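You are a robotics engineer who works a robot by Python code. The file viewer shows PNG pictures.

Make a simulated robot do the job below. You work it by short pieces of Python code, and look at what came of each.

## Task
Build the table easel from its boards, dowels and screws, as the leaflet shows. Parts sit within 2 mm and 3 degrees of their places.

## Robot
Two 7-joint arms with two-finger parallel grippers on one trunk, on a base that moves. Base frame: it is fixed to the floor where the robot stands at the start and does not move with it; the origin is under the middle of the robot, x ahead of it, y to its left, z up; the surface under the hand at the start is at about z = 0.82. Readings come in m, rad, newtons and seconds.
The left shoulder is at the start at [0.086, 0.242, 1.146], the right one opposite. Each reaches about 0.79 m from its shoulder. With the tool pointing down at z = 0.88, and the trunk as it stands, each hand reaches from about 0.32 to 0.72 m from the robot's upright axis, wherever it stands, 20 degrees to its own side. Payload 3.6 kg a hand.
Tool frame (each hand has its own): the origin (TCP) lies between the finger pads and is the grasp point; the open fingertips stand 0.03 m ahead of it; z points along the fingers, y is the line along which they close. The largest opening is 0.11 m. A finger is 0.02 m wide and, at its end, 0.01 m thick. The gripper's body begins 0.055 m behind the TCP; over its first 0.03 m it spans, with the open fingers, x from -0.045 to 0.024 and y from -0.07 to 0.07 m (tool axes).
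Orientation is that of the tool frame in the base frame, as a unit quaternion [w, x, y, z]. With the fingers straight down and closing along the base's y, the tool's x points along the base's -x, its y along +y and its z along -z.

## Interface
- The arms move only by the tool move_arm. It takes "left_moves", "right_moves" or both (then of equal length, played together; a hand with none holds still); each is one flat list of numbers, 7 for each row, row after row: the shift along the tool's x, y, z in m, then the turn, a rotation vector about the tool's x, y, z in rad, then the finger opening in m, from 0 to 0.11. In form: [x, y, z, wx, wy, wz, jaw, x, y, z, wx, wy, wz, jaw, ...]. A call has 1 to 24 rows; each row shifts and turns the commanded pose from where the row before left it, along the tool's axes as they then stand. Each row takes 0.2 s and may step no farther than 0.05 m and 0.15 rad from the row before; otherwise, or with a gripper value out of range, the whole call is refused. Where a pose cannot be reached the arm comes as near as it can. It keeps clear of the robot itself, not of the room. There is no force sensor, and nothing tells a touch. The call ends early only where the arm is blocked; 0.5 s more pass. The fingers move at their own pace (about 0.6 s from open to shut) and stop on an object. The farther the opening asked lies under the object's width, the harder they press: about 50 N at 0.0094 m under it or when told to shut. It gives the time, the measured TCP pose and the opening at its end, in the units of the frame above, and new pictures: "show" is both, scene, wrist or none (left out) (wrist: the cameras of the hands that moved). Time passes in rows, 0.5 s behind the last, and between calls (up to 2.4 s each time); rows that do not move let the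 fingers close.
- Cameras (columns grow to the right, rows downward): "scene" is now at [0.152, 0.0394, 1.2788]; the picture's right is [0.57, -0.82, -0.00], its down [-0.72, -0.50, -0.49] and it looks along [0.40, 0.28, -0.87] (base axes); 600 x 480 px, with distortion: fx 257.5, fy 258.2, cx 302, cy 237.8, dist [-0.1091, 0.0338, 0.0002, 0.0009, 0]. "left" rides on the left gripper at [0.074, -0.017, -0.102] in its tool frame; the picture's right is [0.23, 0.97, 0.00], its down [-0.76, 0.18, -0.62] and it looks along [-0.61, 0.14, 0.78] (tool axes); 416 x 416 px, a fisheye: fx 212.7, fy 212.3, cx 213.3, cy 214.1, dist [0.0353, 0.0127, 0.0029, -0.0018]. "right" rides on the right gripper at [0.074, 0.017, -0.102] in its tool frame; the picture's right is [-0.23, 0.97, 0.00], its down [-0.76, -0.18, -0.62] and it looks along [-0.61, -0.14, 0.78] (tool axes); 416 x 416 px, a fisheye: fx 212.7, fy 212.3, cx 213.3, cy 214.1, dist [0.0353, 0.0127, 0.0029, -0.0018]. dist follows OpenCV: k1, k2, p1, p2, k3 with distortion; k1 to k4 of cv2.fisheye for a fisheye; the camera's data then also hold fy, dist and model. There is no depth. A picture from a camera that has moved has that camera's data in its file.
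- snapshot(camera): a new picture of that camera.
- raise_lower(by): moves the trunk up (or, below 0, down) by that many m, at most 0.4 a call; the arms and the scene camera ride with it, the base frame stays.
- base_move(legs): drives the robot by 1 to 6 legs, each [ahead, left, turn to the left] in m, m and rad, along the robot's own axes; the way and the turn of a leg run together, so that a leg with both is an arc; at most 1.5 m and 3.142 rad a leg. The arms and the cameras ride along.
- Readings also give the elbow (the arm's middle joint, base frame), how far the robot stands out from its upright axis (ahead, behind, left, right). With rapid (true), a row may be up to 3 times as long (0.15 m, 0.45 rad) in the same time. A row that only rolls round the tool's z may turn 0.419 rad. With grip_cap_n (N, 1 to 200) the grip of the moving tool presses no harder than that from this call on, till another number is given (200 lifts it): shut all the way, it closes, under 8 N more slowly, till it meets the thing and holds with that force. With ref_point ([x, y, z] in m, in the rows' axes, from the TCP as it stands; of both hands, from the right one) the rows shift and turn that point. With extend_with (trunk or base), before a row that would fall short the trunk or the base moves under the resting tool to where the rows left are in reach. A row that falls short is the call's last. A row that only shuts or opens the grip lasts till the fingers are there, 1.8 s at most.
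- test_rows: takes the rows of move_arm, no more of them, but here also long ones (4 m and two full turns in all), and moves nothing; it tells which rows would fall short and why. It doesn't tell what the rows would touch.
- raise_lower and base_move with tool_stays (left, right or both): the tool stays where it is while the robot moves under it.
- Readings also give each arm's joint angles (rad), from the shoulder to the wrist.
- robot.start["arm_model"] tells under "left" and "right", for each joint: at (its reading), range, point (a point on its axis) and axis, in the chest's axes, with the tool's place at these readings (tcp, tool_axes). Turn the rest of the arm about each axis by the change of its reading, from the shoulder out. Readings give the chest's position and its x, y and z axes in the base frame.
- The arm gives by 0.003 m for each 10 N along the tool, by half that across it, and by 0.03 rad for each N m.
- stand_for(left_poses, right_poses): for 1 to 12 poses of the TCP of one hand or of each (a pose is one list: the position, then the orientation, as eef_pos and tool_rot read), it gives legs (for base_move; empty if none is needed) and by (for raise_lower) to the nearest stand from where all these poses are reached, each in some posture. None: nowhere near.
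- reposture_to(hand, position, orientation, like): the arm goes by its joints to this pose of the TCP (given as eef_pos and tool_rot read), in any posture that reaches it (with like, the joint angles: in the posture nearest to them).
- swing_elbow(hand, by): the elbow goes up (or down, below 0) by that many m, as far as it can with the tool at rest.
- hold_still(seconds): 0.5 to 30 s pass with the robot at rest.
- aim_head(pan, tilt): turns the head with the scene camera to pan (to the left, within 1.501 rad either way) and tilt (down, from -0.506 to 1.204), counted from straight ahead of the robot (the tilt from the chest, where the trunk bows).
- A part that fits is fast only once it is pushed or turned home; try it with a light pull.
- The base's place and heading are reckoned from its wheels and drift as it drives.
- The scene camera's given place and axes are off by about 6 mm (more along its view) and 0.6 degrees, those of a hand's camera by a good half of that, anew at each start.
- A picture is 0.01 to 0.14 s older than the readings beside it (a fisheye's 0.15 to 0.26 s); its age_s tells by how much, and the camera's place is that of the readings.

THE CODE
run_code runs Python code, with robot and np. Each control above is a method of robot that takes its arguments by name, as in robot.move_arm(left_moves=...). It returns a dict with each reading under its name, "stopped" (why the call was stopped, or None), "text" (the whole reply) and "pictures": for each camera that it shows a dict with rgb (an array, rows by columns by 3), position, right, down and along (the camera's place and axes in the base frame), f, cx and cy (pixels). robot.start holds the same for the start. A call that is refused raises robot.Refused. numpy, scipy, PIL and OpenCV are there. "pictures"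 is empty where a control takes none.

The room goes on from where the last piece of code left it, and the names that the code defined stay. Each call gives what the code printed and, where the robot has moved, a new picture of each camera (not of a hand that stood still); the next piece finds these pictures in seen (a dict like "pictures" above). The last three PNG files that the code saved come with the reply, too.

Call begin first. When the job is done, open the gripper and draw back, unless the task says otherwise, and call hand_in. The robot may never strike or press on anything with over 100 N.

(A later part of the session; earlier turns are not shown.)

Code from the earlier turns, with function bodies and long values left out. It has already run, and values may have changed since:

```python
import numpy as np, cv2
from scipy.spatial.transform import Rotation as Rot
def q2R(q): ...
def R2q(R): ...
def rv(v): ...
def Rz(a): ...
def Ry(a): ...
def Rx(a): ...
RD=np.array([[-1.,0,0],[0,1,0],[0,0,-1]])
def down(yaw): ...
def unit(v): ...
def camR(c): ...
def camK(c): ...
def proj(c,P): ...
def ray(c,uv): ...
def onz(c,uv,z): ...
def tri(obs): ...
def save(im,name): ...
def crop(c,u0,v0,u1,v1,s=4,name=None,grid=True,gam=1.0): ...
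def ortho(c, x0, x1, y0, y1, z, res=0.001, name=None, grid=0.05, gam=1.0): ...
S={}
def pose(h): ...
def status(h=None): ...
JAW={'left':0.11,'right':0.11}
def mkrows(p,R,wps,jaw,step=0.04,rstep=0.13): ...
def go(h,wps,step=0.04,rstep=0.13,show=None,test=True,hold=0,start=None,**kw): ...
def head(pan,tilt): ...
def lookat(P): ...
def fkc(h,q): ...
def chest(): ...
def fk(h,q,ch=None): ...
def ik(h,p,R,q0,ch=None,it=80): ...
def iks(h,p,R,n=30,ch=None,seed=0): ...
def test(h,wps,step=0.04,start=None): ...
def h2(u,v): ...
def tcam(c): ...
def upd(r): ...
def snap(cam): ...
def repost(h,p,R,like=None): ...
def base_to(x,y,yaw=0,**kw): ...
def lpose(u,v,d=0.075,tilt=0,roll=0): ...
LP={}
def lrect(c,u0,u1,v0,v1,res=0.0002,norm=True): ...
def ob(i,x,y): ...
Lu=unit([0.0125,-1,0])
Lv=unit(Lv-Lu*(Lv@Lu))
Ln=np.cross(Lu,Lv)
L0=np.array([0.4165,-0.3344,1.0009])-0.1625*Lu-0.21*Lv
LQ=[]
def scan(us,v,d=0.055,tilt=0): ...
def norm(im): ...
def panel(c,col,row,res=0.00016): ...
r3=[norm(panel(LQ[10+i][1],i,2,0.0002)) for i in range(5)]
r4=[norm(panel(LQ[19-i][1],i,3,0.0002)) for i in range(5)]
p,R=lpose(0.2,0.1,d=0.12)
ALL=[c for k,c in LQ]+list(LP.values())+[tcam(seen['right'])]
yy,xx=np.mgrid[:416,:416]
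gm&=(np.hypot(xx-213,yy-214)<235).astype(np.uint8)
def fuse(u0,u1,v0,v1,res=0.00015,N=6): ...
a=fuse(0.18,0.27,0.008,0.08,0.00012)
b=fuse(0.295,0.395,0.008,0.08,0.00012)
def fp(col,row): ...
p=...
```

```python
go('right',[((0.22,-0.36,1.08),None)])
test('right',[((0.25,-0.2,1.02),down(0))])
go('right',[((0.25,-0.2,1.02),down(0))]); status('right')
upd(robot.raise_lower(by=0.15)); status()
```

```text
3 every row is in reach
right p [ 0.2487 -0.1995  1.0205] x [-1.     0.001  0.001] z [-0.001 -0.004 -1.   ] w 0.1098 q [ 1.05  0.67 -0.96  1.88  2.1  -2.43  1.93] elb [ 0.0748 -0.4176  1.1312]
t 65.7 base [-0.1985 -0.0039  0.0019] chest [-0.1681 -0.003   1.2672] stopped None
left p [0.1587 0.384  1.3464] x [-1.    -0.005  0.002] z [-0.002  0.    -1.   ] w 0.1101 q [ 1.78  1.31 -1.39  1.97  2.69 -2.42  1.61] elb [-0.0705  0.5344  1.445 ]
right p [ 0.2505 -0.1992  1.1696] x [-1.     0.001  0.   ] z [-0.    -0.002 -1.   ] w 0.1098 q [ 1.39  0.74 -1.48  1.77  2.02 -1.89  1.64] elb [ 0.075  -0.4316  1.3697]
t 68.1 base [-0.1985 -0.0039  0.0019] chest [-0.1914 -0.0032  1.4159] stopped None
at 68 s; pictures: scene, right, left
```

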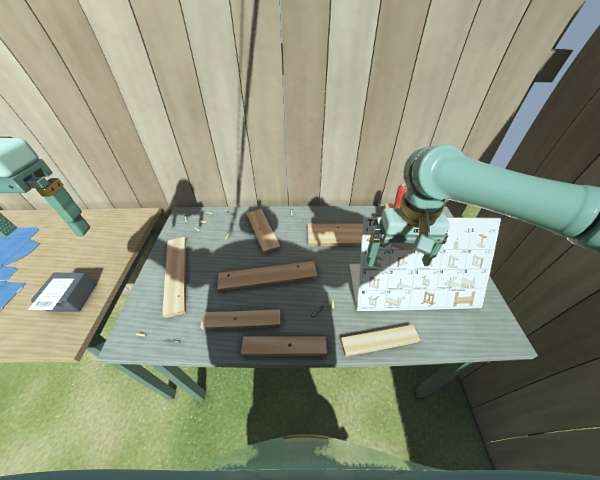

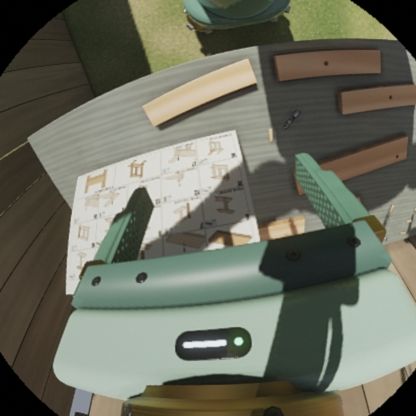

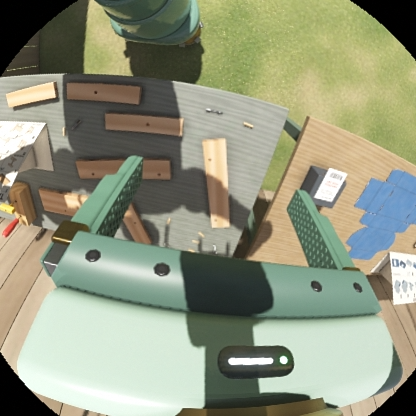

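```python
go('right',[((0.25,-0.2,1.22),None)])
base_to(0.0,0.0,0); status()
R=down(0)@Ry(-15)
print(R[:,2])
r=go('right',[((0.66,-0.36,1.2),R)],hold=1); cR=snap('right'); status('right')
ortho(cR,0.4,0.9,-0.75,0.05,0.825,0.0007,'o.png',0.05)
c=head(-0.4,0.8)
```

```text
left p [0.3578 0.3898 1.3466] x [-1.    -0.005  0.002] z [-0.002 -0.002 -1.   ] w 0.1101 q [ 1.78  1.31 -1.39  1.96  2.69 -2.42  1.61] elb [0.1261 0.5392 1.4434]
right p [ 0.4485 -0.1963  1.2204] x [-1.     0.001 -0.002] z [ 0.002 -0.002 -1.   ] w 0.1098 q [ 1.52  0.75 -1.49  1.79  2.17 -1.97  1.69] elb [ 0.2759 -0.4325  1.4013]
t 71.8 base [-0.0012 -0.0002  0.0069] chest [0.0072 0.002  1.417 ] stopped None
[ 0.2588  0.     -0.9659]
right p [ 0.6602 -0.3608  1.1995] x [-0.966 -0.003 -0.259] z [ 0.259  0.005 -0.966] w 0.1098 q [ 1.45  0.44 -1.22  0.52  1.72 -1.59  0.52] elb [ 0.3252 -0.3473  1.3871]
t 73.9 base [-0.0015 -0.0002  0.0069] chest [0.0072 0.0009 1.4172] stopped None
at 75 s; pictures: scene, right, left, o.png
```

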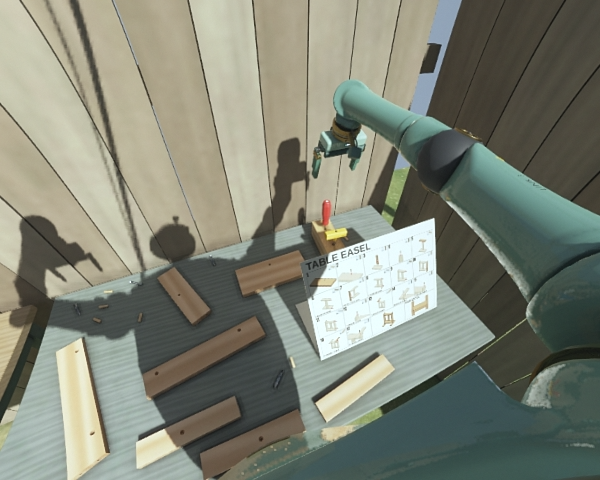

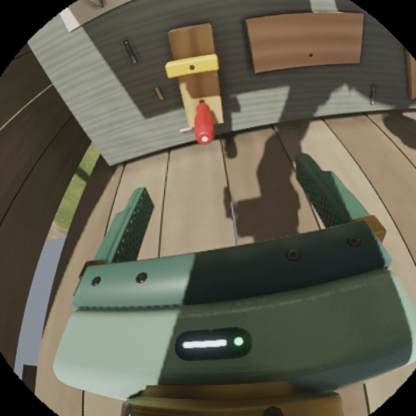

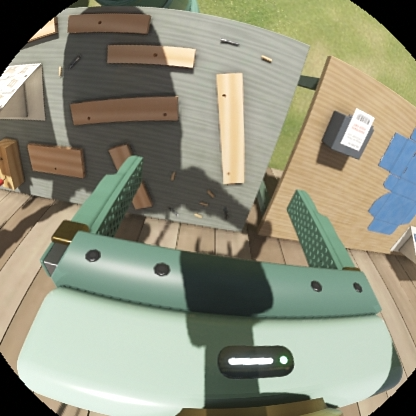

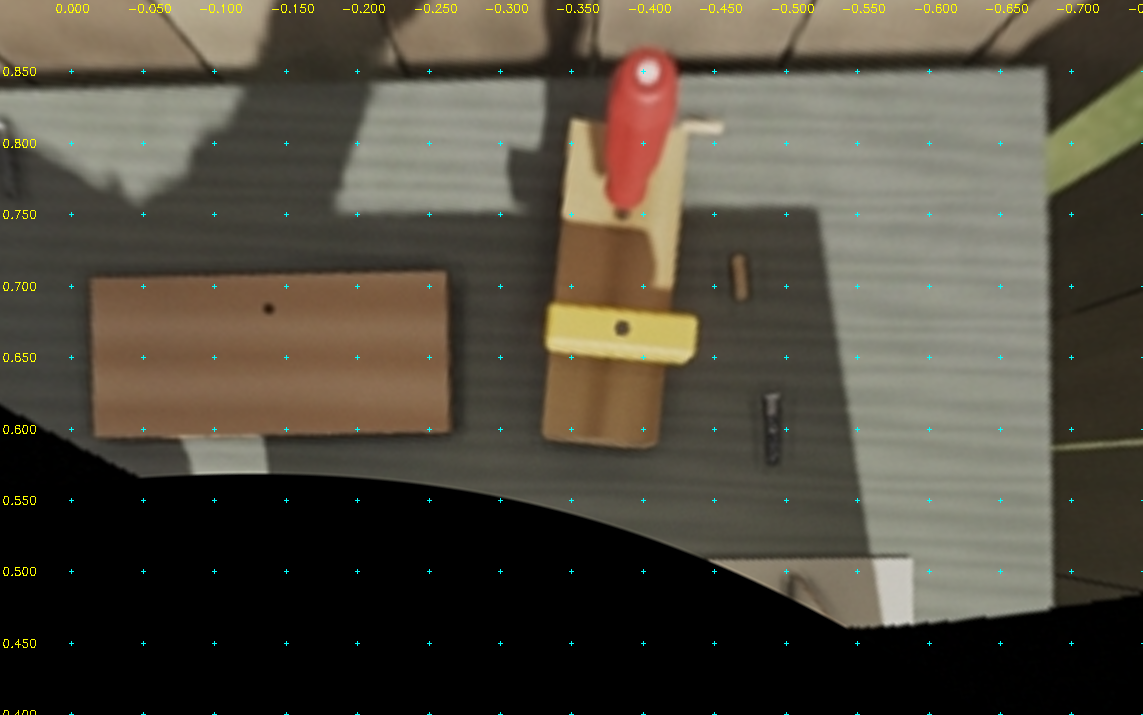

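```python
VR=[cR]
r=go('right',[((0.62,-0.25,1.17),down(-20)@Ry(-10))],hold=1); VR.append(snap('right'))
r=go('right',[((0.60,-0.44,1.2),down(0)@Ry(-15))],hold=1); VR.append(snap('right'))
save(np.hstack([crop(VR[1],120,0,300,180,4),crop(VR[2],150,0,330,180,4)]),'a.png')
go('right',[((0.40,-0.44,1.22),down(-10))]); status()
o=iks('left',(0.4,0.3,1.15),down(0),20)
for m,q in o[:5]: print('   ',round(m,2),q.round(2),fk('left',q)[2][3])
```

```text
left p [0.3578 0.3883 1.3468] x [-1.    -0.005  0.002] z [-0.002 -0.002 -1.   ] w 0.1101 q [ 1.77  1.31 -1.39  1.97  2.68 -2.41  1.61] elb [0.132  0.5404 1.443 ]
right p [ 0.3988 -0.4399  1.221 ] x [-0.985  0.174 -0.002] z [ 0.002  0.001 -1.   ] w 0.1098 q [ 1.32  1.35 -1.28  1.8   2.16 -1.96  1.26] elb [ 0.1279 -0.5398  1.4024]
t 79.5 base [-0.0015 -0.0002  0.0069] chest [0.0074 0.0006 1.4191] stopped None
    0.35 [ 1.77  1.01 -2.06  1.94 -2.02  1.45 -2.65] [0.21   0.4946 1.4389]
    0.17 [ 0.58  0.74 -0.47  1.94  2.13 -2.7   1.81] [0.1739 0.4447 1.2317]
    0.11 [-1.04  2.31  0.61  1.94  2.02 -1.1   1.18] [0.2292 0.4632 1.5072]
    0.1 [-1.05  2.29  0.63  1.94  2.01 -1.12  1.19] [0.2279 0.466  1.5029]
    0.09 [ 0.57  0.72 -0.44  1.94  2.17 -2.78  1.86] [0.1735 0.439  1.2253]
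at 79 s; pictures: scene, right, a.png
```

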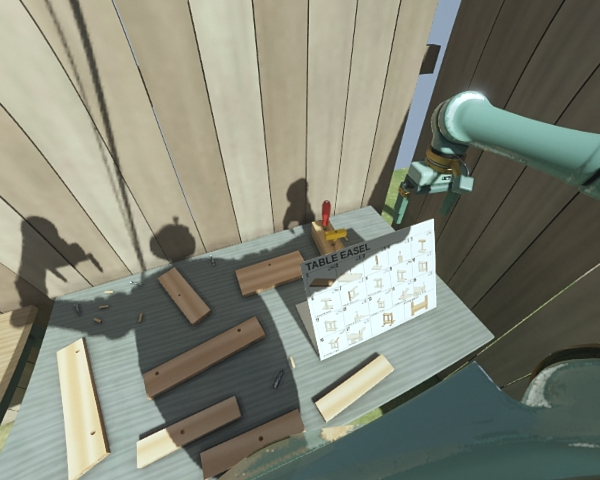

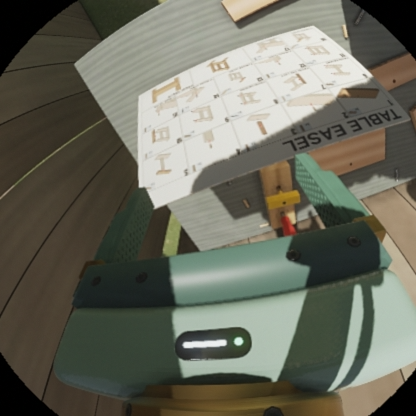

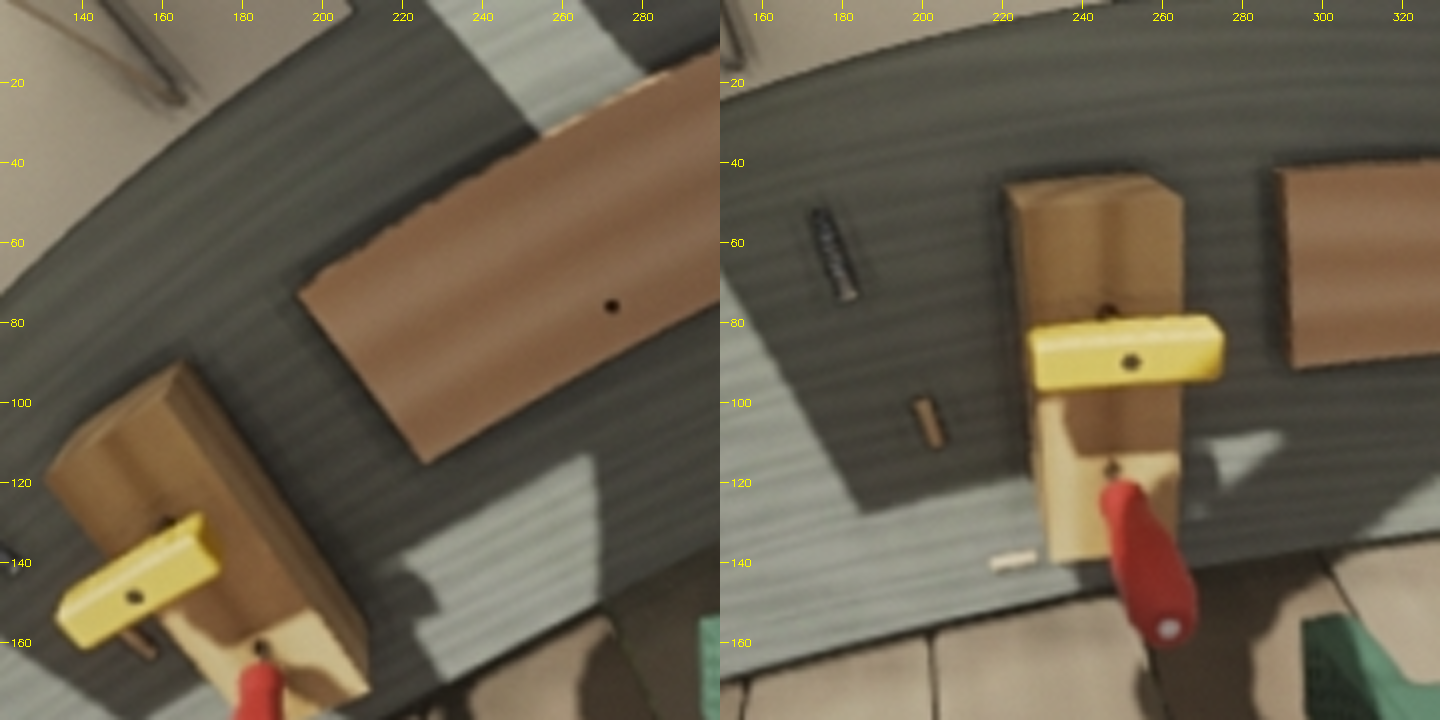

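```python
base_to(-0.17,0.05,0)
go('left',[((0.27,0.40,1.15),down(0))])
upd(robot.raise_lower(by=-0.12)); status()
r=go('left',[((0.29,0.40,0.90),down(0))],hold=1); VL=[snap('left')]; status('left')
c=head(0.2,0.9)
crop(VL[0],100,0,340,160,5,'a.png')
```

```text
left p [0.2679 0.4014 1.0321] x [-1.     0.003  0.   ] z [-0.    -0.002 -1.   ] w 0.1101 q [ 1.23  1.11 -1.3   1.83  1.96 -1.85  1.27] elb [0.0238 0.5645 1.2392]
right p [ 0.2312 -0.3903  1.1023] x [-0.984  0.176  0.002] z [-0.002  0.001 -1.   ] w 0.1098 q [ 1.17  1.38 -1.05  1.86  2.18 -2.02  1.31] elb [-0.0377 -0.4905  1.2714]
t 84.9 base [-0.1648  0.0496  0.0049] chest [-0.1429  0.0525  1.298 ] stopped None
left p [0.2882 0.3979 0.8988] x [-1.    -0.005 -0.002] z [ 0.002 -0.    -1.   ] w 0.1101 q [ 1.    0.93 -1.31  1.53  1.65 -1.53  1.05] elb [0.0451 0.5293 1.1781]
t 86.3 base [-0.1648  0.0496  0.0049] chest [-0.1427  0.0524  1.2979] stopped None
at 88 s; pictures: scene, right, left, a.png
```

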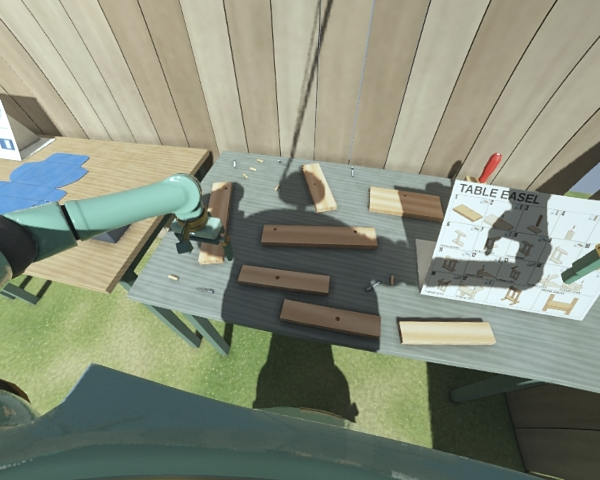

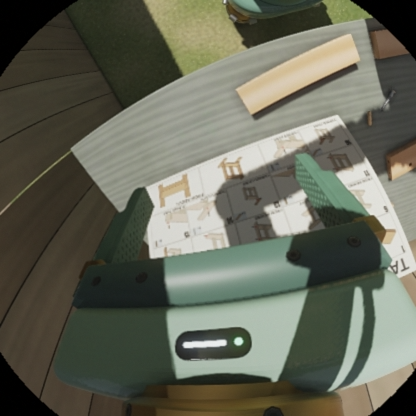

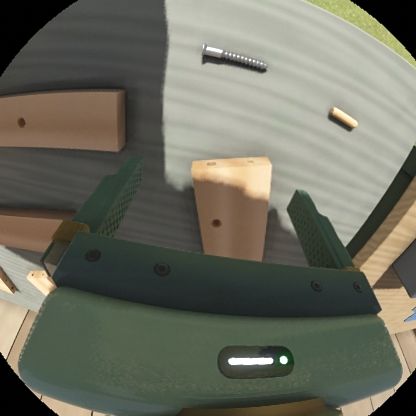

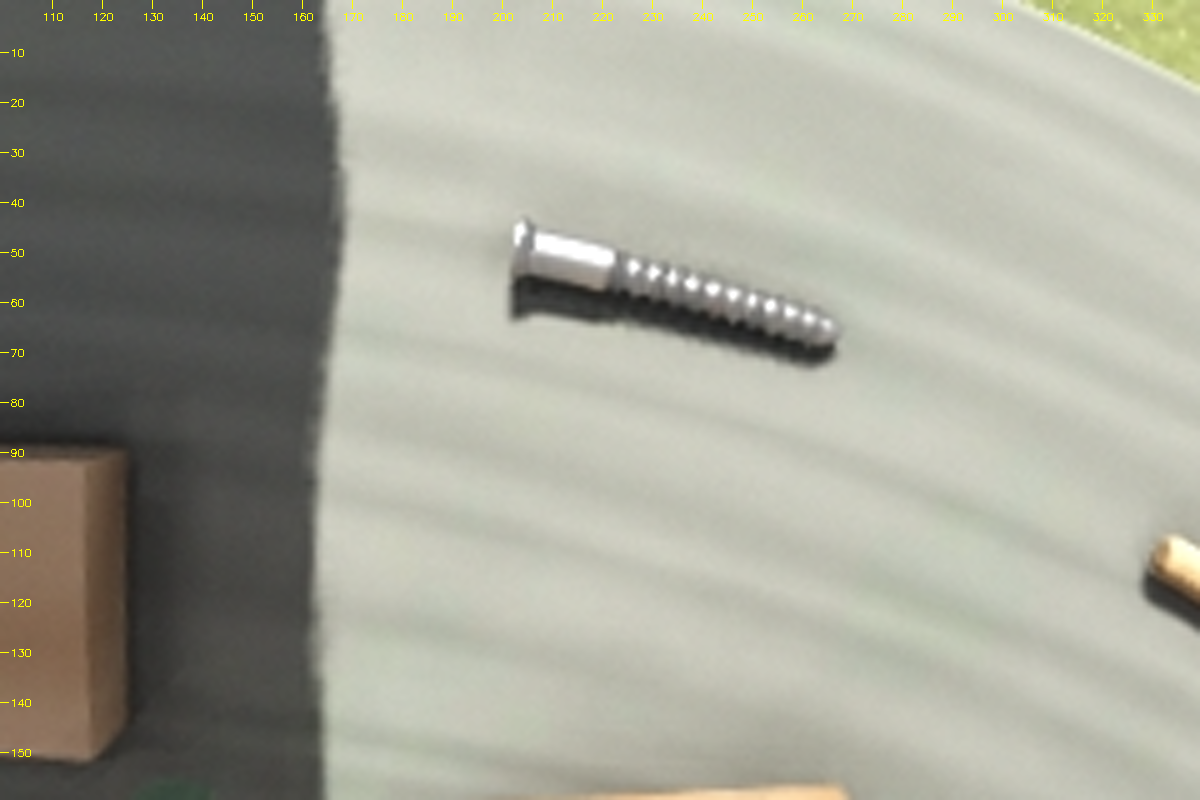

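```python
def view(h):
    c=snap(h); c['tp'],c['tR']=pose(h); c['hand']=h; return c
VL=[view('left')]
poses=[((0.36,0.36,0.95),down(30)),((0.42,0.30,0.97),down(-30)@Rx(15)),((0.36,0.22,0.93),down(-70)),((0.28,0.15,0.95),down(-40)@Ry(-20)),
((0.34,0.10,1.0),down(0)@Ry(15)),((0.40,0.12,0.93),down(0)@Ry(-25)),((0.33,0.20,0.95),down(45)@Rx(-15)),((0.28,0.26,0.92),down(70)),
((0.25,0.22,0.92),down(10)@Ry(-35)),((0.42,0.38,0.93),down(0)@Ry(-30)),((0.36,0.25,1.03),down(-10)@Rx(-20))]
for p,R in poses:
    try:
        go('left',[(p,R)],hold=1); VL.append(view('left'))
    except RuntimeError as e: print('skip',p)
status('left')
ims=[c['rgb'][:300] for c in VL]+[np.zeros((300,416,3),np.uint8)]*(12-len(VL))
save(np.vstack([np.hstack(ims[i*3:i*3+3]) for i in range(4)]),'a.png')
```

```text
left p [0.3601 0.2516 1.0309] x [-0.985  0.175  0.004] z [ 0.056  0.338 -0.94 ] w 0.1101 q [ 1.58  0.44 -1.77  1.42  1.96 -1.96  1.46] elb [0.1693 0.403  1.2763]
t 109.4 base [-0.1648  0.0496  0.0049] chest [-0.1435  0.0521  1.2996] stopped None
at 109 s; pictures: scene, left, a.png
```

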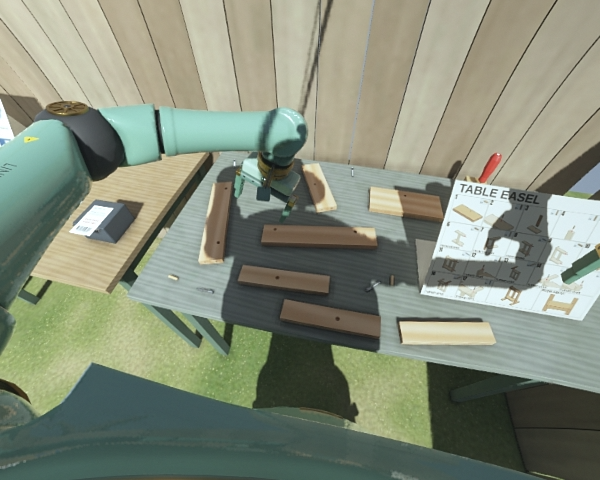

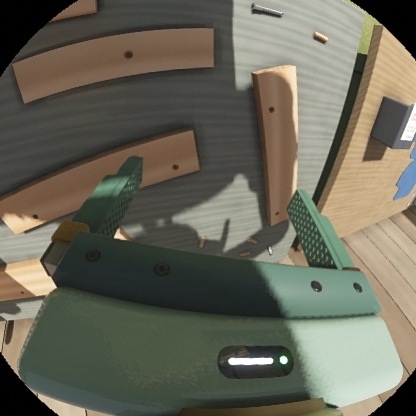

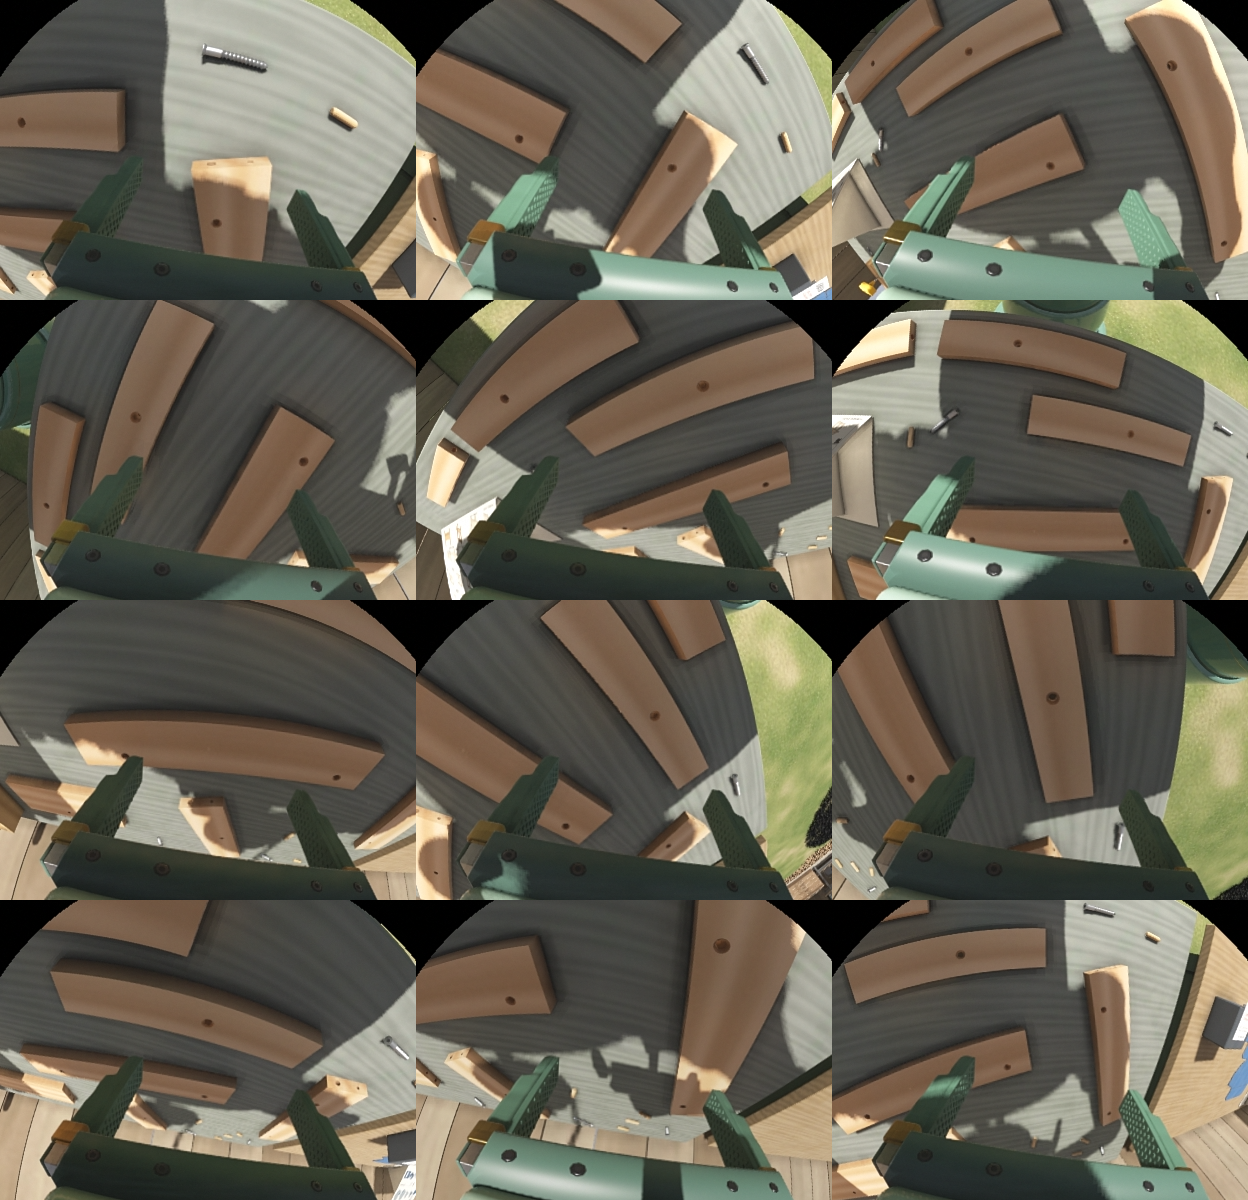

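```python
go('left',[((0.22,0.52,1.05),down(20))])
go('right',[((0.22,-0.2,1.0),down(0))],hold=1); VR=[view('right')]
poses=[((0.22,-0.05,0.93),down(0)@Ry(-20)),((0.30,0.02,0.93),down(35)),((0.36,0.10,0.93),down(70)),((0.30,0.18,0.96),down(40)@Ry(-20)),
((0.36,0.12,1.0),down(0)@Ry(15)),((0.42,0.08,0.93),down(10)@Ry(-25)),((0.34,0.10,0.95),down(-40)@Rx(15)),((0.26,0.08,0.92),down(-65)),
((0.25,0.15,0.92),down(10)@Ry(-35)),((0.45,0.08,1.02),down(10)@Ry(-25)),((0.33,0.05,1.03),down(10)@Rx(-20))]
for p,R in poses:
    try:
        go('right',[(p,R)],hold=1); VR.append(view('right'))
    except RuntimeError as e: print('skip',p)
status('right')
import pickle; pickle.dump((VL,VR),open('calviews.pk','wb'))
ims=[c['rgb'][:300] for c in VR]+[np.zeros((300,416,3),np.uint8)]*(12-len(VR))
save(np.vstack([np.hstack(ims[i*3:i*3+3]) for i in range(4)]),'a.png')
```

```text
TEST: right hand would fall short: row 7, 8 (row 7: joint 2 at its end (1 is at the shoulder); short by 0.006 m and 0.052 rad; the last pose is in reach with the trunk moved by -0.1 m; with extend_with the robot looks for a place from which the rows are in reach)
skip (0.36, 0.12, 1.0)
TEST: right hand would fall short: row 8, 9 (row 8: joint 2 at its end (1 is at the shoulder); short by 0.008 m and 0.105 rad; the last pose is in reach with the trunk moved by -0.15 m; with extend_with the robot looks for a place from which the rows are in reach)
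skip (0.34, 0.1, 0.95)
right p [0.33   0.0518 1.0294] x [-0.986 -0.167 -0.004] z [-0.054  0.341 -0.939] w 0.1098 q [ 1.19  0.25 -1.16  1.36  1.87 -1.78  1.38] elb [ 0.1577 -0.2364  1.1737]
t 130.9 base [-0.1648  0.0496  0.0049] chest [-0.143   0.0524  1.2978] stopped None
at 131 s; pictures: scene, right, left, a.png
```

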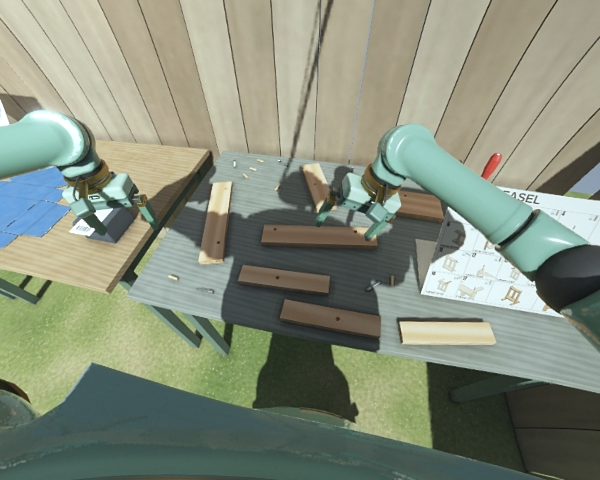

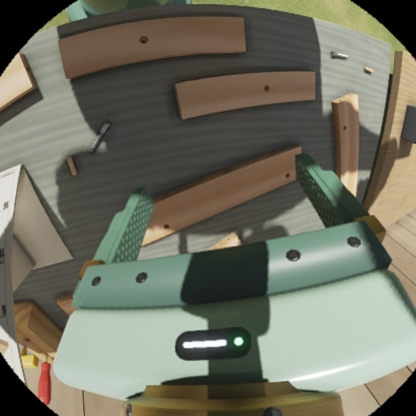

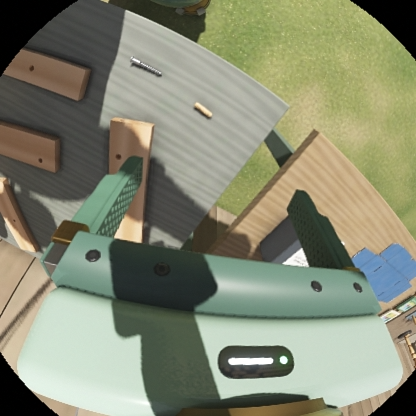

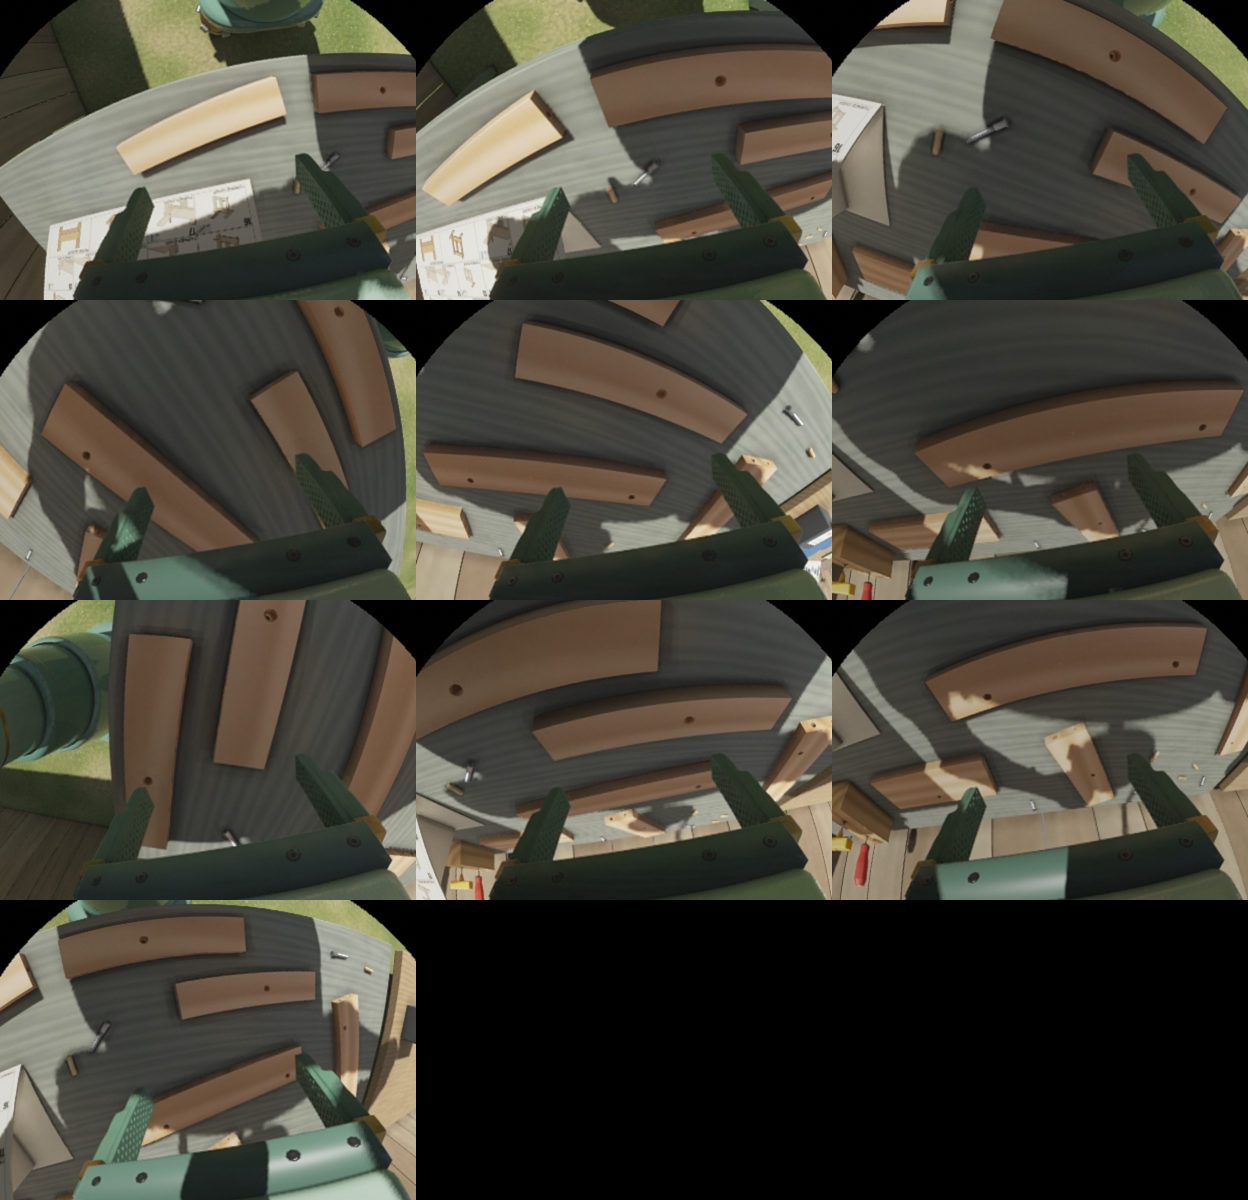

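```python
go('right',[((0.2,-0.3,1.08),down(0))])
cS=head(0.0,0.85)
a=ortho(VL[-1],0.12,0.72,-0.1,0.6,0.84,0.001,None,0.05); b=ortho(VR[-1],0.12,0.72,-0.4,0.3,0.84,0.001,None,0.05)
save(np.hstack([a,b]),'a.png')
```

```text
at 135 s; pictures: scene, right, a.png
```

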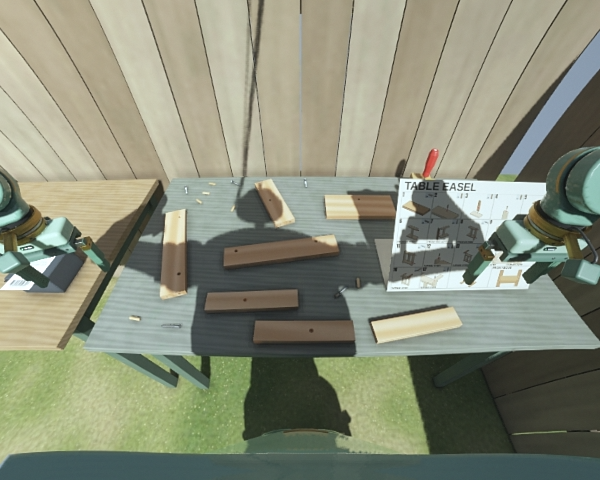

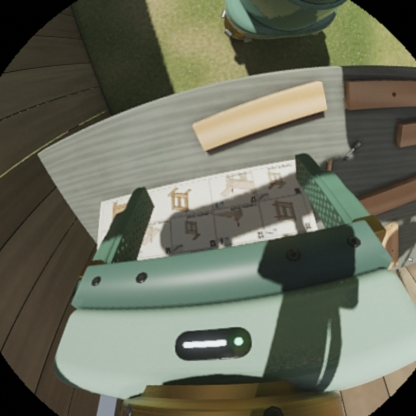

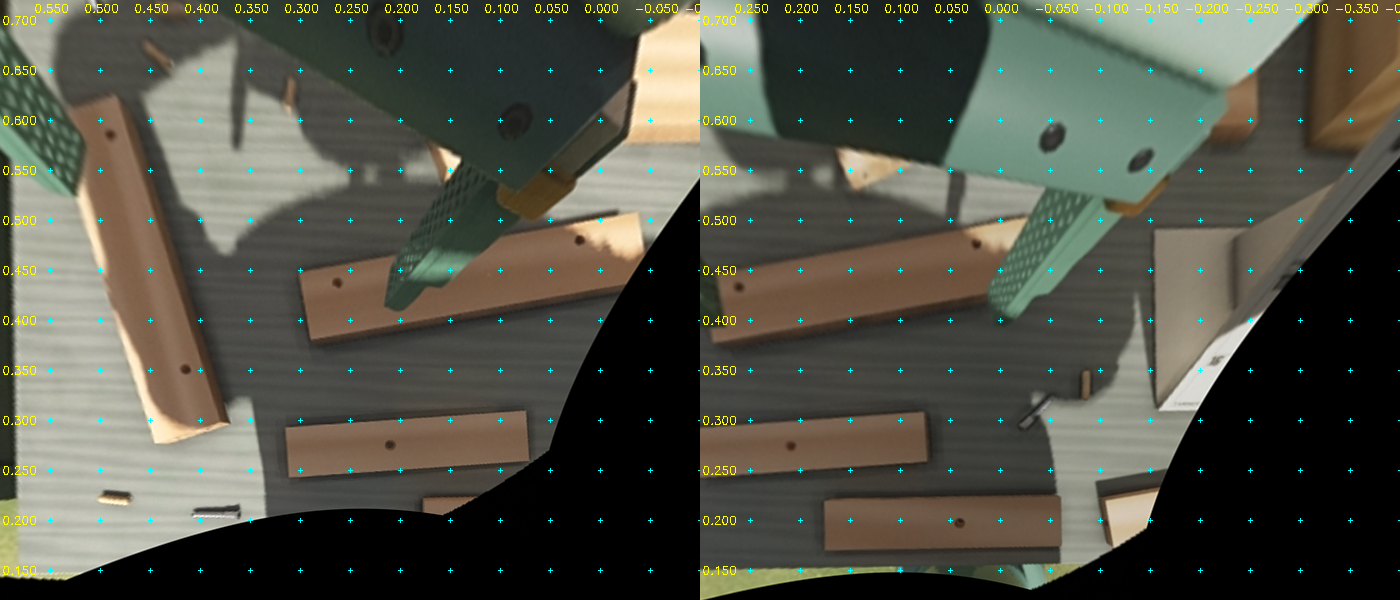

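```python
helpers6 = r'''
from scipy.optimize import least_squares
from scipy.ndimage import map_coordinates
def box(c,R,d): return dict(c=np.array(c,float),R=np.array(R,float),d=np.array(d,float))
def flat(x,y,yaw,L,W,T,z0): return box((x,y,z0+T/2),Rz(yaw),(L,W,T))
EDGES=[(a,(a+1)%3,(a+2)%3,s1,s2) for a in range(3) for s1 in(-1,1) for s2 in(-1,1)]
def occl(P,o,boxes,eps=0.0012):
    hid=np.zeros(len(P),bool)
    for b in boxes:
        o_=(o-b['c'])@b['R']; D=(P-o)@b['R']; h=np.maximum(b['d']/2-eps,1e-4)
        D=np.where(np.abs(D)<1e-9,1e-9,D); t1=(-h-o_)/D; t2=(h-o_)/D
        tn=np.minimum(t1,t2).max(1); tf=np.maximum(t1,t2).min(1)
        hid|=(tn<tf)&(tn<1)&(tf>0)
    return hid
def gboxes(h,p,R,w):
    B=[box(p+R@np.array([-0.0105,0,-0.085]),R,(0.075,0.15,0.066))]
    for s in(-1,1):
        B.append(box(p+R@np.array([0,s*(w/2+0.006),0.014]),R,(0.026,0.018,0.04)))
        B.append(box(p+R@np.array([0,s*(w/2+0.010),-0.03]),R,(0.030,0.028,0.056)))
    return B
def edgepts(b,c,sp=0.006,sil=True,inner=False):
    o=(c['position']-b['c'])@b['R']; h=b['d']/2; out=[]
    for a,i,j,s1,s2 in EDGES:
        v1=o[i]*s1>h[i]; v2=o[j]*s2>h[j]
        if not(v1 or v2): continue
        if v1 and v2 and not inner: continue
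        n=max(2,int(b['d'][a]/sp)); m=min(0.003/b['d'][a],0.15)*2
        L=np.zeros((n,3)); L[:,a]=np.linspace(-1+m,1-m,n); L[:,i]=s1; L[:,j]=s2
        T=np.zeros((n,3)); T[:,a]=1
        out.append((L,T))
    if not out: return np.zeros((0,3)),np.zeros((0,3))
    return np.vstack([o[0] for o in out]),np.vstack([o[1] for o in out])
def bw(b,L): return b['c']+(L*b['d']/2)@b['R'].T
def valid(c,uv,m=4):
    H,W=c['rgb'].shape[:2]; ok=(uv[:,0]>m)&(uv[:,0]<W-1-m)&(uv[:,1]>m)&(uv[:,1]<H-1-m)
    if c['model']=='fisheye': ok&=np.hypot(uv[:,0]-c['cx'],uv[:,1]-c['cy'])<236
    return ok
def measure(c,P,Tn,rad=3,minc=12):
    uv=proj(c,P); t=proj(c,P+Tn*1e-4)-uv; t/=np.linalg.norm(t,axis=1)[:,None]+1e-12; n=np.stack([-t[:,1],t[:,0]],1)
    if 'f32' not in c: c['f32']=c['rgb'].astype(np.float32)
    s=np.arange(-rad-2,rad+2.01,0.25); pr=0
    for k in(-1,0,1):
        X=(uv[:,None]+n[:,None]*s[None,:,None]+t[:,None]*k).astype(np.float32)
        pr=pr+cv2.remap(c['f32'],X[...,0],X[...,1],cv2.INTER_CUBIC)/3
    d=pr[:,6:]-pr[:,:-6]; sg=s[3:-3]
    lum=d.mean(2); chr_=d[...,0]-d[...,2]
    g=np.sqrt(lum**2+(1.5*chr_)**2)
    sc=g*np.exp(-0.5*(sg/(rad*1.2))**2)*(np.abs(sg)<=rad); k=sc.argmax(1); I=np.arange(len(P))
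    g=np.linalg.norm(d,axis=2)
    W=np.exp(-0.5*((sg[None]-sg[k][:,None])/1.0)**2)*np.maximum(g-0.5*g[I,k][:,None],0)
    e=(W*sg).sum(1)/(W.sum(1)+1e-9); ok=(g[I,k]>minc)&(np.abs(sg[k])<rad)&valid(c,uv)
    return uv+n*e[:,None],n,ok,g[I,k]
def drawb(c,boxes,s=2,roi=None,col=(0,255,0),pts=None,others=(),gam=1.0):
    H,W=c['rgb'].shape[:2]; u0,v0,u1,v1=roi or (0,0,W,H)
    im=crop(c,u0,v0,u1,v1,s,None,roi is not None,gam)
    for b in boxes:
        L,T=edgepts(b,c,0.003,inner=True); P=bw(b,L); P=P[~occl(P,c['position'],list(boxes)+list(others))]
        for u,v in (proj(c,P)-[u0,v0]+0.5)*s-0.5:
            if 0<=u<im.shape[1]-1 and 0<=v<im.shape[0]-1: im[int(round(v)),int(round(u))]=col
    if pts is not None:
        for u,v in (proj(c,pts)-[u0,v0]+0.5)*s-0.5:
            if abs(u)<1e4 and abs(v)<1e4: cv2.drawMarker(im,(int(round(u)),int(round(v))),(255,0,255),cv2.MARKER_CROSS,7,1)
    return im
def remount(c,m):
    d=dict(c); Rc=camR(c); d['position']=c['position']+Rc@m[:3]; R2=Rc@rv(m[3:6])
    d['right'],d['down'],d['along']=R2.T; return d
'''
open('helpers6.py','w').write(helpers6); exec(helpers6)
import math
def ang(x,y): return math.degrees(math.atan2(y,x))
names=['F1','F2','U1','U2','M']
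x0=np.r_[np.zeros(12),0.82,0.02, 0.24,0.05,0.345,0.07,0.22,0.05,
  0.2765,0.1925,ang(0.017,-0.24), 0.198,0.058,-90, 0.443,0.126,ang(0.058,-0.34), 0.4515,0.4645,ang(0.329,0.104), 0.215,-0.215,ang(0.035,-0.23)]
def mk(x):
    z0,T=x[12:14]; dm=[x[14:16],x[14:16],x[16:18],x[16:18],x[18:20]]
    return [flat(*x[20+3*i:23+3*i],*dm[i],T,z0) for i in range(5)]
views=VL+VR
for c in views: c['f32']=c['rgb'].astype(np.float32)
def cams(x): return [remount(c,x[:6] if c['hand']=='left' else x[6:12]) for c in views]
x=x0.copy()
for rad in [6,5,4,3,2,2]:
    B=mk(x); C=cams(x); obs=[]
    for ci,c in enumerate(C):
        G=gboxes(c['hand'],c['tp'],c['tR'],0.11)
        for bi,b in enumerate(B):
            L,T=edgepts(b,c); P=bw(b,L); m=~occl(P,c['position'],B)&~occl(P,c['position'],G,-0.003)&valid(c,proj(c,P))&(np.linalg.norm(P-c['position'],axis=1)<0.42)
            if m.sum()<3: continue
            q,n,ok,g=measure(c,P[m],T[m]@b['R'].T,rad); obs.append((ci,bi,L[m][ok],q[ok],n[ok]))
    def res(x):
        B=mk(x); C=cams(x)
        return np.concatenate([((proj(C[ci],bw(B[bi],L))-q)*n).sum(1) for ci,bi,L,q,n in obs if len(L)])
    sc=np.ones(len(x))*1e-3; sc[22::3]=0.3
    o=least_squares(res,x,x_scale=sc,loss='cauchy',f_scale=max(0.3,rad/6)); x=o.x; r_=res(x)
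    print(rad,len(r_),np.median(np.abs(r_)))
print(x[:6],x[6:12],x[12:20],x[20:].reshape(5,3),sep='\n')
for ci in range(len(views)):
    rr=np.concatenate([((proj(cams(x)[ci],bw(mk(x)[bi],L))-q)*n).sum(1) for cj,bi,L,q,n in obs if cj==ci and len(L)]); print(round(float(np.median(np.abs(rr))),2),end=' ')
C=cams(x);B=mk(x)
save(np.hstack([drawb(C[2],B,3,(0,0,416,270))[:, :],]),'a.png')
```

```text
6 3677 0.4406780172385174
5 3782 0.43415324638831254
4 3806 0.40382405068182226
3 3613 0.3312013335626899
2 3616 0.2676938365363933
2 3620 0.2633894911595681
[-0.005  -0.0008  0.002   0.0031 -0.0048  0.0039]
[-0.0064  0.0005 -0.0027 -0.0024  0.0017  0.0081]
[0.82   0.0183 0.2393 0.0497 0.3413 0.0673 0.2255 0.0492]
[[  0.2757   0.1899 -86.2827]
 [  0.1951   0.0534 -89.2797]
 [  0.4426   0.1229 -80.1895]
 [  0.4506   0.4595  17.7232]
 [  0.2116  -0.2263 -80.512 ]]
0.18 0.26 0.16 0.27 0.33 0.23 1.02 0.21 0.23 0.5 0.22 0.26 0.1 0.19 0.32 0.72 1.29 0.12 0.35 0.76 0.1 0.17
at 135 s; pictures: a.png
```

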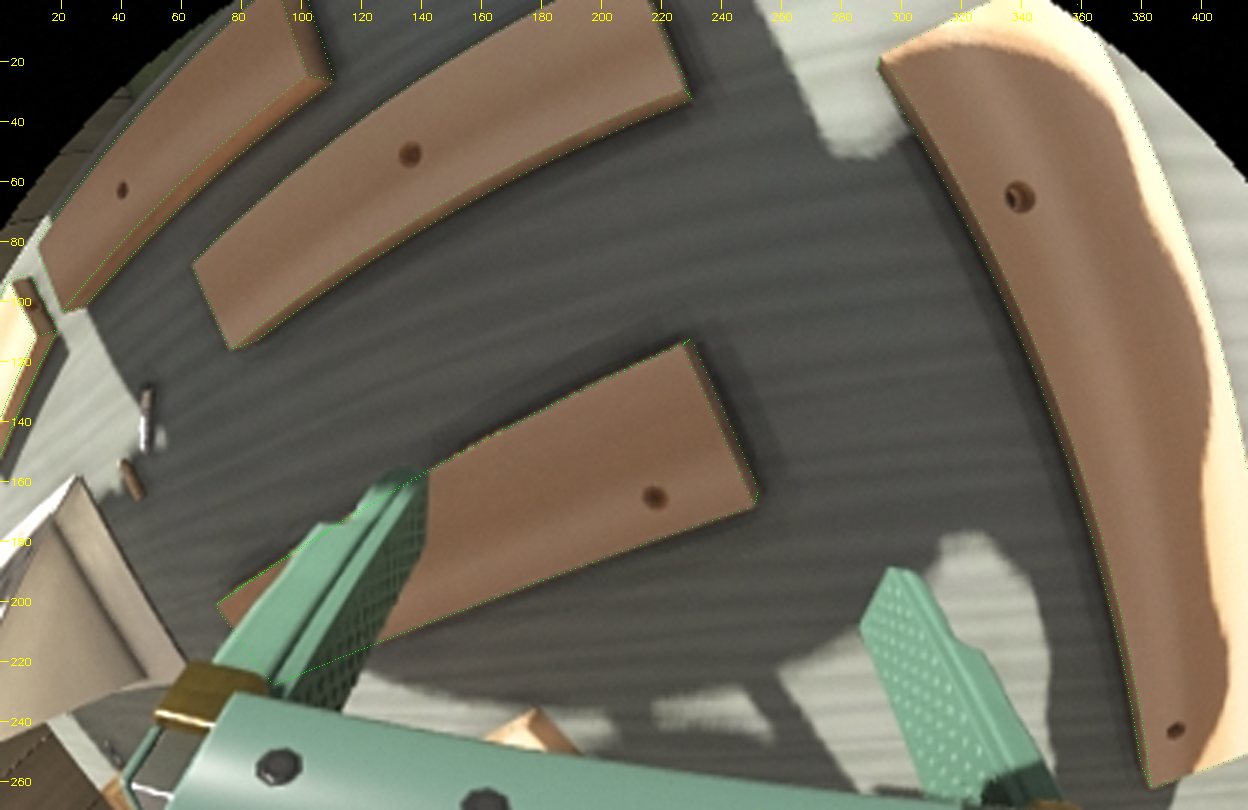

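```python
NV=len(views); y=np.r_[x,np.zeros(6*NV)]
def cams2(y):
    C=cams(y[:35]); out=[]
    for i,c in enumerate(C):
        e=y[35+6*i:41+6*i]; d=dict(c); Re=rv(e[3:]); d['position']=c['tp']+Re@(c['position']-c['tp'])+e[:3]
        for k in('right','down','along'): d[k]=Re@c[k]
        out.append(d)
    return out
from scipy.sparse import lil_matrix
for rad in [3,2,2]:
    B=mk(y[:35]); C=cams2(y); obs=[]
    for ci,c in enumerate(C):
        G=gboxes(c['hand'],c['tp'],c['tR'],0.11)
        for bi,b in enumerate(B):
            L,T=edgepts(b,c); P=bw(b,L); m=~occl(P,c['position'],B)&~occl(P,c['position'],G,-0.003)&valid(c,proj(c,P))&(np.linalg.norm(P-c['position'],axis=1)<0.42)
            if m.sum()<3: continue
            q,n,ok,g=measure(c,P[m],T[m]@b['R'].T,rad)
            if ok.any(): obs.append((ci,bi,L[m][ok],q[ok],n[ok]))
    pri=np.tile([0.0005]*3+[0.002]*3,NV)
    def res(y):
        B=mk(y[:35]); C=cams2(y)
        r=np.concatenate([((proj(C[ci],bw(B[bi],L))-q)*n).sum(1) for ci,bi,L,q,n in obs])
        return np.r_[np.sign(r)*np.sqrt(np.log1p((r/0.3)**2))*0.4,y[35:]/pri]
    sc=np.ones(len(y))*1e-3; sc[22:35:3]=0.3
    y=least_squares(res,y,x_scale=sc,max_nfev=12).x
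    B=mk(y[:35]); C=cams2(y); r_=np.concatenate([((proj(C[ci],bw(B[bi],L))-q)*n).sum(1) for ci,bi,L,q,n in obs]); print(np.median(np.abs(r_)))
print(y[:6],y[6:12],y[12:20],y[20:35].reshape(5,3),sep='\n'); print((y[35:].reshape(-1,6)*1000).round(1))
```

```text
0.11785368605973004
0.11090420824995445
0.11087998518082437
[-0.0046 -0.0009  0.0007 -0.0015 -0.0043  0.0026]
[-0.0049  0.0017 -0.0038 -0.0017 -0.0021  0.0058]
[0.8216 0.0176 0.2397 0.0498 0.3421 0.0678 0.2264 0.0494]
[[  0.2758   0.1903 -86.3107]
 [  0.1954   0.0533 -89.275 ]
 [  0.4429   0.1233 -80.2131]
 [  0.4507   0.4602  17.7127]
 [  0.212   -0.2263 -80.4508]]
[[ 0.2  0.1 -0.  -0.1 -0.1 -0.8]
 [-0.1  0.   0.2  0.1 -0.6  2.2]
 [-0.3  0.2  0.2 -1.4  1.4 -2.5]
 [ 0.2 -1.   0.4 -2.3  0.6 -1.1]
 [ 0.2 -0.4  0.3 -0.9 -1.9  0.4]
 [ 0.1  0.1  0.8 -1.6  1.8 -2.1]
 [-1.2  0.  -1.5  1.2  3.8 -1.2]
 [ 0.2  0.1 -0.4  0.8 -1.1 -0.2]
 [ 0.6  0.2 -0.1  0.8 -1.   1.6]
 [-0.1 -0.1 -0.  -1.3  0.7  4.2]
 [ 0.6  0.1  0.1  0.3 -1.9 -0. ]
 [-0.4  0.8  0.2  2.6  0.6  0.5]
 [ 0.1  0.1  0.1  0.5 -0.1  0.8]
 [ 0.2  1.1  0.2  1.  -0.6  1.2]
 [ 0.4 -0.2  0.  -0.8 -0.5 -0.9]
 [-0.3  0.3  0.2  0.1  1.8 -0.2]
 [-0.8 -1.1 -0.2 -2.5  1.   0.4]
 [ 0.7  0.1 -0.3  0.1 -0.7 -0.8]
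 [-0.5  0.1 -1.2 -1.2  1.7  1.2]
 [-0.2 -0.6  0.1  0.8  0.9 -2. ]
 [ 0.2 -0.1  0.7  0.  -0.8  0.5]
 [ 0.1  0.1  0.4  1.2 -0.8 -0.4]]
at 135 s; pictures: none, as the robot has not moved
```

```python
MOUNT={'left':y[:6].copy(),'right':y[6:12].copy()}; BB=mk(y[:35])
def view(h):
    c=snap(h); c=remount(c,MOUNT[h]); c['tp'],c['tR']=pose(h); c['hand']=h; c['w']=S[h+'_width']; return c
def shiftcam(c,e):
    d=dict(c); Re=rv(e[3:]); d['position']=c['tp']+Re@(c['position']-c['tp'])+e[:3]
    for k in('right','down','along'): d[k]=Re@c[k]
    return d
def locate(c,B,rads=(3,2,2),pri=(0.002,0.01)):
    e=np.zeros(6); G=gboxes(c['hand'],c['tp'],c['tR'],c['w'])
    for rad in rads:
        cc=shiftcam(c,e); obs=[]
        for b in B:
            L,T=edgepts(b,cc,0.004); P=bw(b,L); m=~occl(P,cc['position'],B)&~occl(P,c['position'],G,-0.003)&valid(cc,proj(cc,P))&(np.linalg.norm(P-c['position'],axis=1)<0.42)
            if m.sum()<3: continue
            q,n,ok,g=measure(cc,P[m],T[m]@b['R'].T,rad); obs.append((P[m][ok],q[ok],n[ok]))
        P,q,n=[np.vstack([o[i] for o in obs]) for i in range(3)]
        def res(e):
            r=((proj(shiftcam(c,e),P)-q)*n).sum(1); return np.r_[np.sign(r)*np.sqrt(np.log1p((r/0.3)**2))*0.5,e/np.repeat(pri,3)]
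        e=least_squares(res,e,x_scale=1e-3).x
    return e
go('left',[((0.36,0.28,0.95),down(0))],hold=1)
def mv(h,rows,**kw):
    r=upd(robot.move_arm(**{h+'_moves':[float(v) for rr in rows for v in (list(rr)+[JAW[h]] if len(rr)==6 else rr)]},**kw))
    if len(rows[-1])==7: JAW[h]=rows[-1][6]
    if r['stopped']: print('STOPPED',r['stopped'])
    return r
def rep(tag):
    c=view('left'); e=locate(c,BB); p,R=pose('left'); w=Rot.from_matrix(R@RD.T).as_rotvec()
    print(tag,'read',((p-[0.36,0.28,0.95])*1e3).round(2),(w*1e3).round(1),' seen',((p+e[:3]-[0.36,0.28,0.95])*1e3).round(2),((w+e[3:])*1e3).round(1))
rep('start')
for i in range(3): mv('left',[[0]*6]); rep('zero ')
for i in range(3): mv('left',[[0.001,0,0,0,0,0]]); rep('-x 1 ')
for i in range(3): mv('left',[[-0.001,0,0,0,0,0]]); rep('+x 1 ')
for i in range(2): mv('left',[[0,0.0005,0,0,0,0]]); rep('+y .5')
mv('left',[[0,0,0.02,0,0,0]]); rep('-z 20')
mv('left',[[0,0,-0.02,0,0,0]]); rep('+z 20')
upd(robot.hold_still(seconds=1)); rep('still')
```

```text
start read [-0.64 -2.26  1.  ] [ 3.6 -2.7  6.9]  seen [-1.   -2.89  0.04] [ 3.8 -3.8  5.8]
zero  read [-0.52 -2.52  1.  ] [ 3.6 -2.7  6.9]  seen [-1.13 -2.26  0.22] [ 3.  -5.5  6.3]
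zero  read [-0.48 -2.42  1.  ] [ 3.6 -2.7  6.9]  seen [-1.33 -1.92  0.21] [ 2.9 -6.7  6.4]
zero  read [-0.51 -2.2   1.  ] [ 3.6 -2.7  6.9]  seen [-1.17 -1.95  0.23] [ 2.8 -6.2  6.3]
-x 1  read [-0.51 -2.2   1.  ] [ 3.6 -2.7  6.9]  seen [-1.29 -1.8   0.21] [ 3.  -6.4  6.4]
-x 1  read [-2.15 -2.03 -1.  ] [ 3.6 -2.7  6.9]  seen [-2.2  -2.74 -0.4 ] [ 1.4 -6.4  5.8]
-x 1  read [-2.24  0.35  0.8 ] [ 3.6 -2.7  6.9]  seen [-1.72 -0.32 -0.28] [ 5.2 -6.3  7. ]
+x 1  read [-1.7   0.36  0.4 ] [ 3.6 -2.7  6.9]  seen [-2.28  0.53  0.3 ] [ 4.8 -6.5  6.4]
+x 1  read [-0.76 -1.15  1.3 ] [ 3.6 -2.7  6.9]  seen [-1.57 -0.58  0.21] [ 3.3 -7.7  4.2]
+x 1  read [-0.14 -0.31  0.8 ] [ 3.6 -2.7  6.9]  seen [-1.22 -0.21  0.03] [ 4.2 -6.   5.6]
+y .5 read [-0.04 -0.35  0.9 ] [ 3.6 -2.7  6.9]  seen [-0.95 -0.25  0.71] [ 3.8 -5.9  5.4]
+y .5 read [ 1.85 -0.4   0.9 ] [ 3.6 -2.7  6.9]  seen [ 0.91 -0.44  1.29] [ 4.4 -7.5  8.1]
-z 20 read [  1.32   1.07 -19.5 ] [ 3.9 -0.7  6.9]  seen [ -0.64   1.46 -18.44] [ 4.  -4.   6.5]
+z 20 read [ 1.01 -0.09  0.4 ] [ 3.6 -2.7  6.9]  seen [1.25 0.24 0.95] [ 4.3 -8.   6.7]
still read [ 0.81 -0.34  0.3 ] [ 3.6 -2.7  6.9]  seen [ 1.3  -0.01  0.43] [ 4.  -7.4  6.6]
at 144 s; pictures: scene, left
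```

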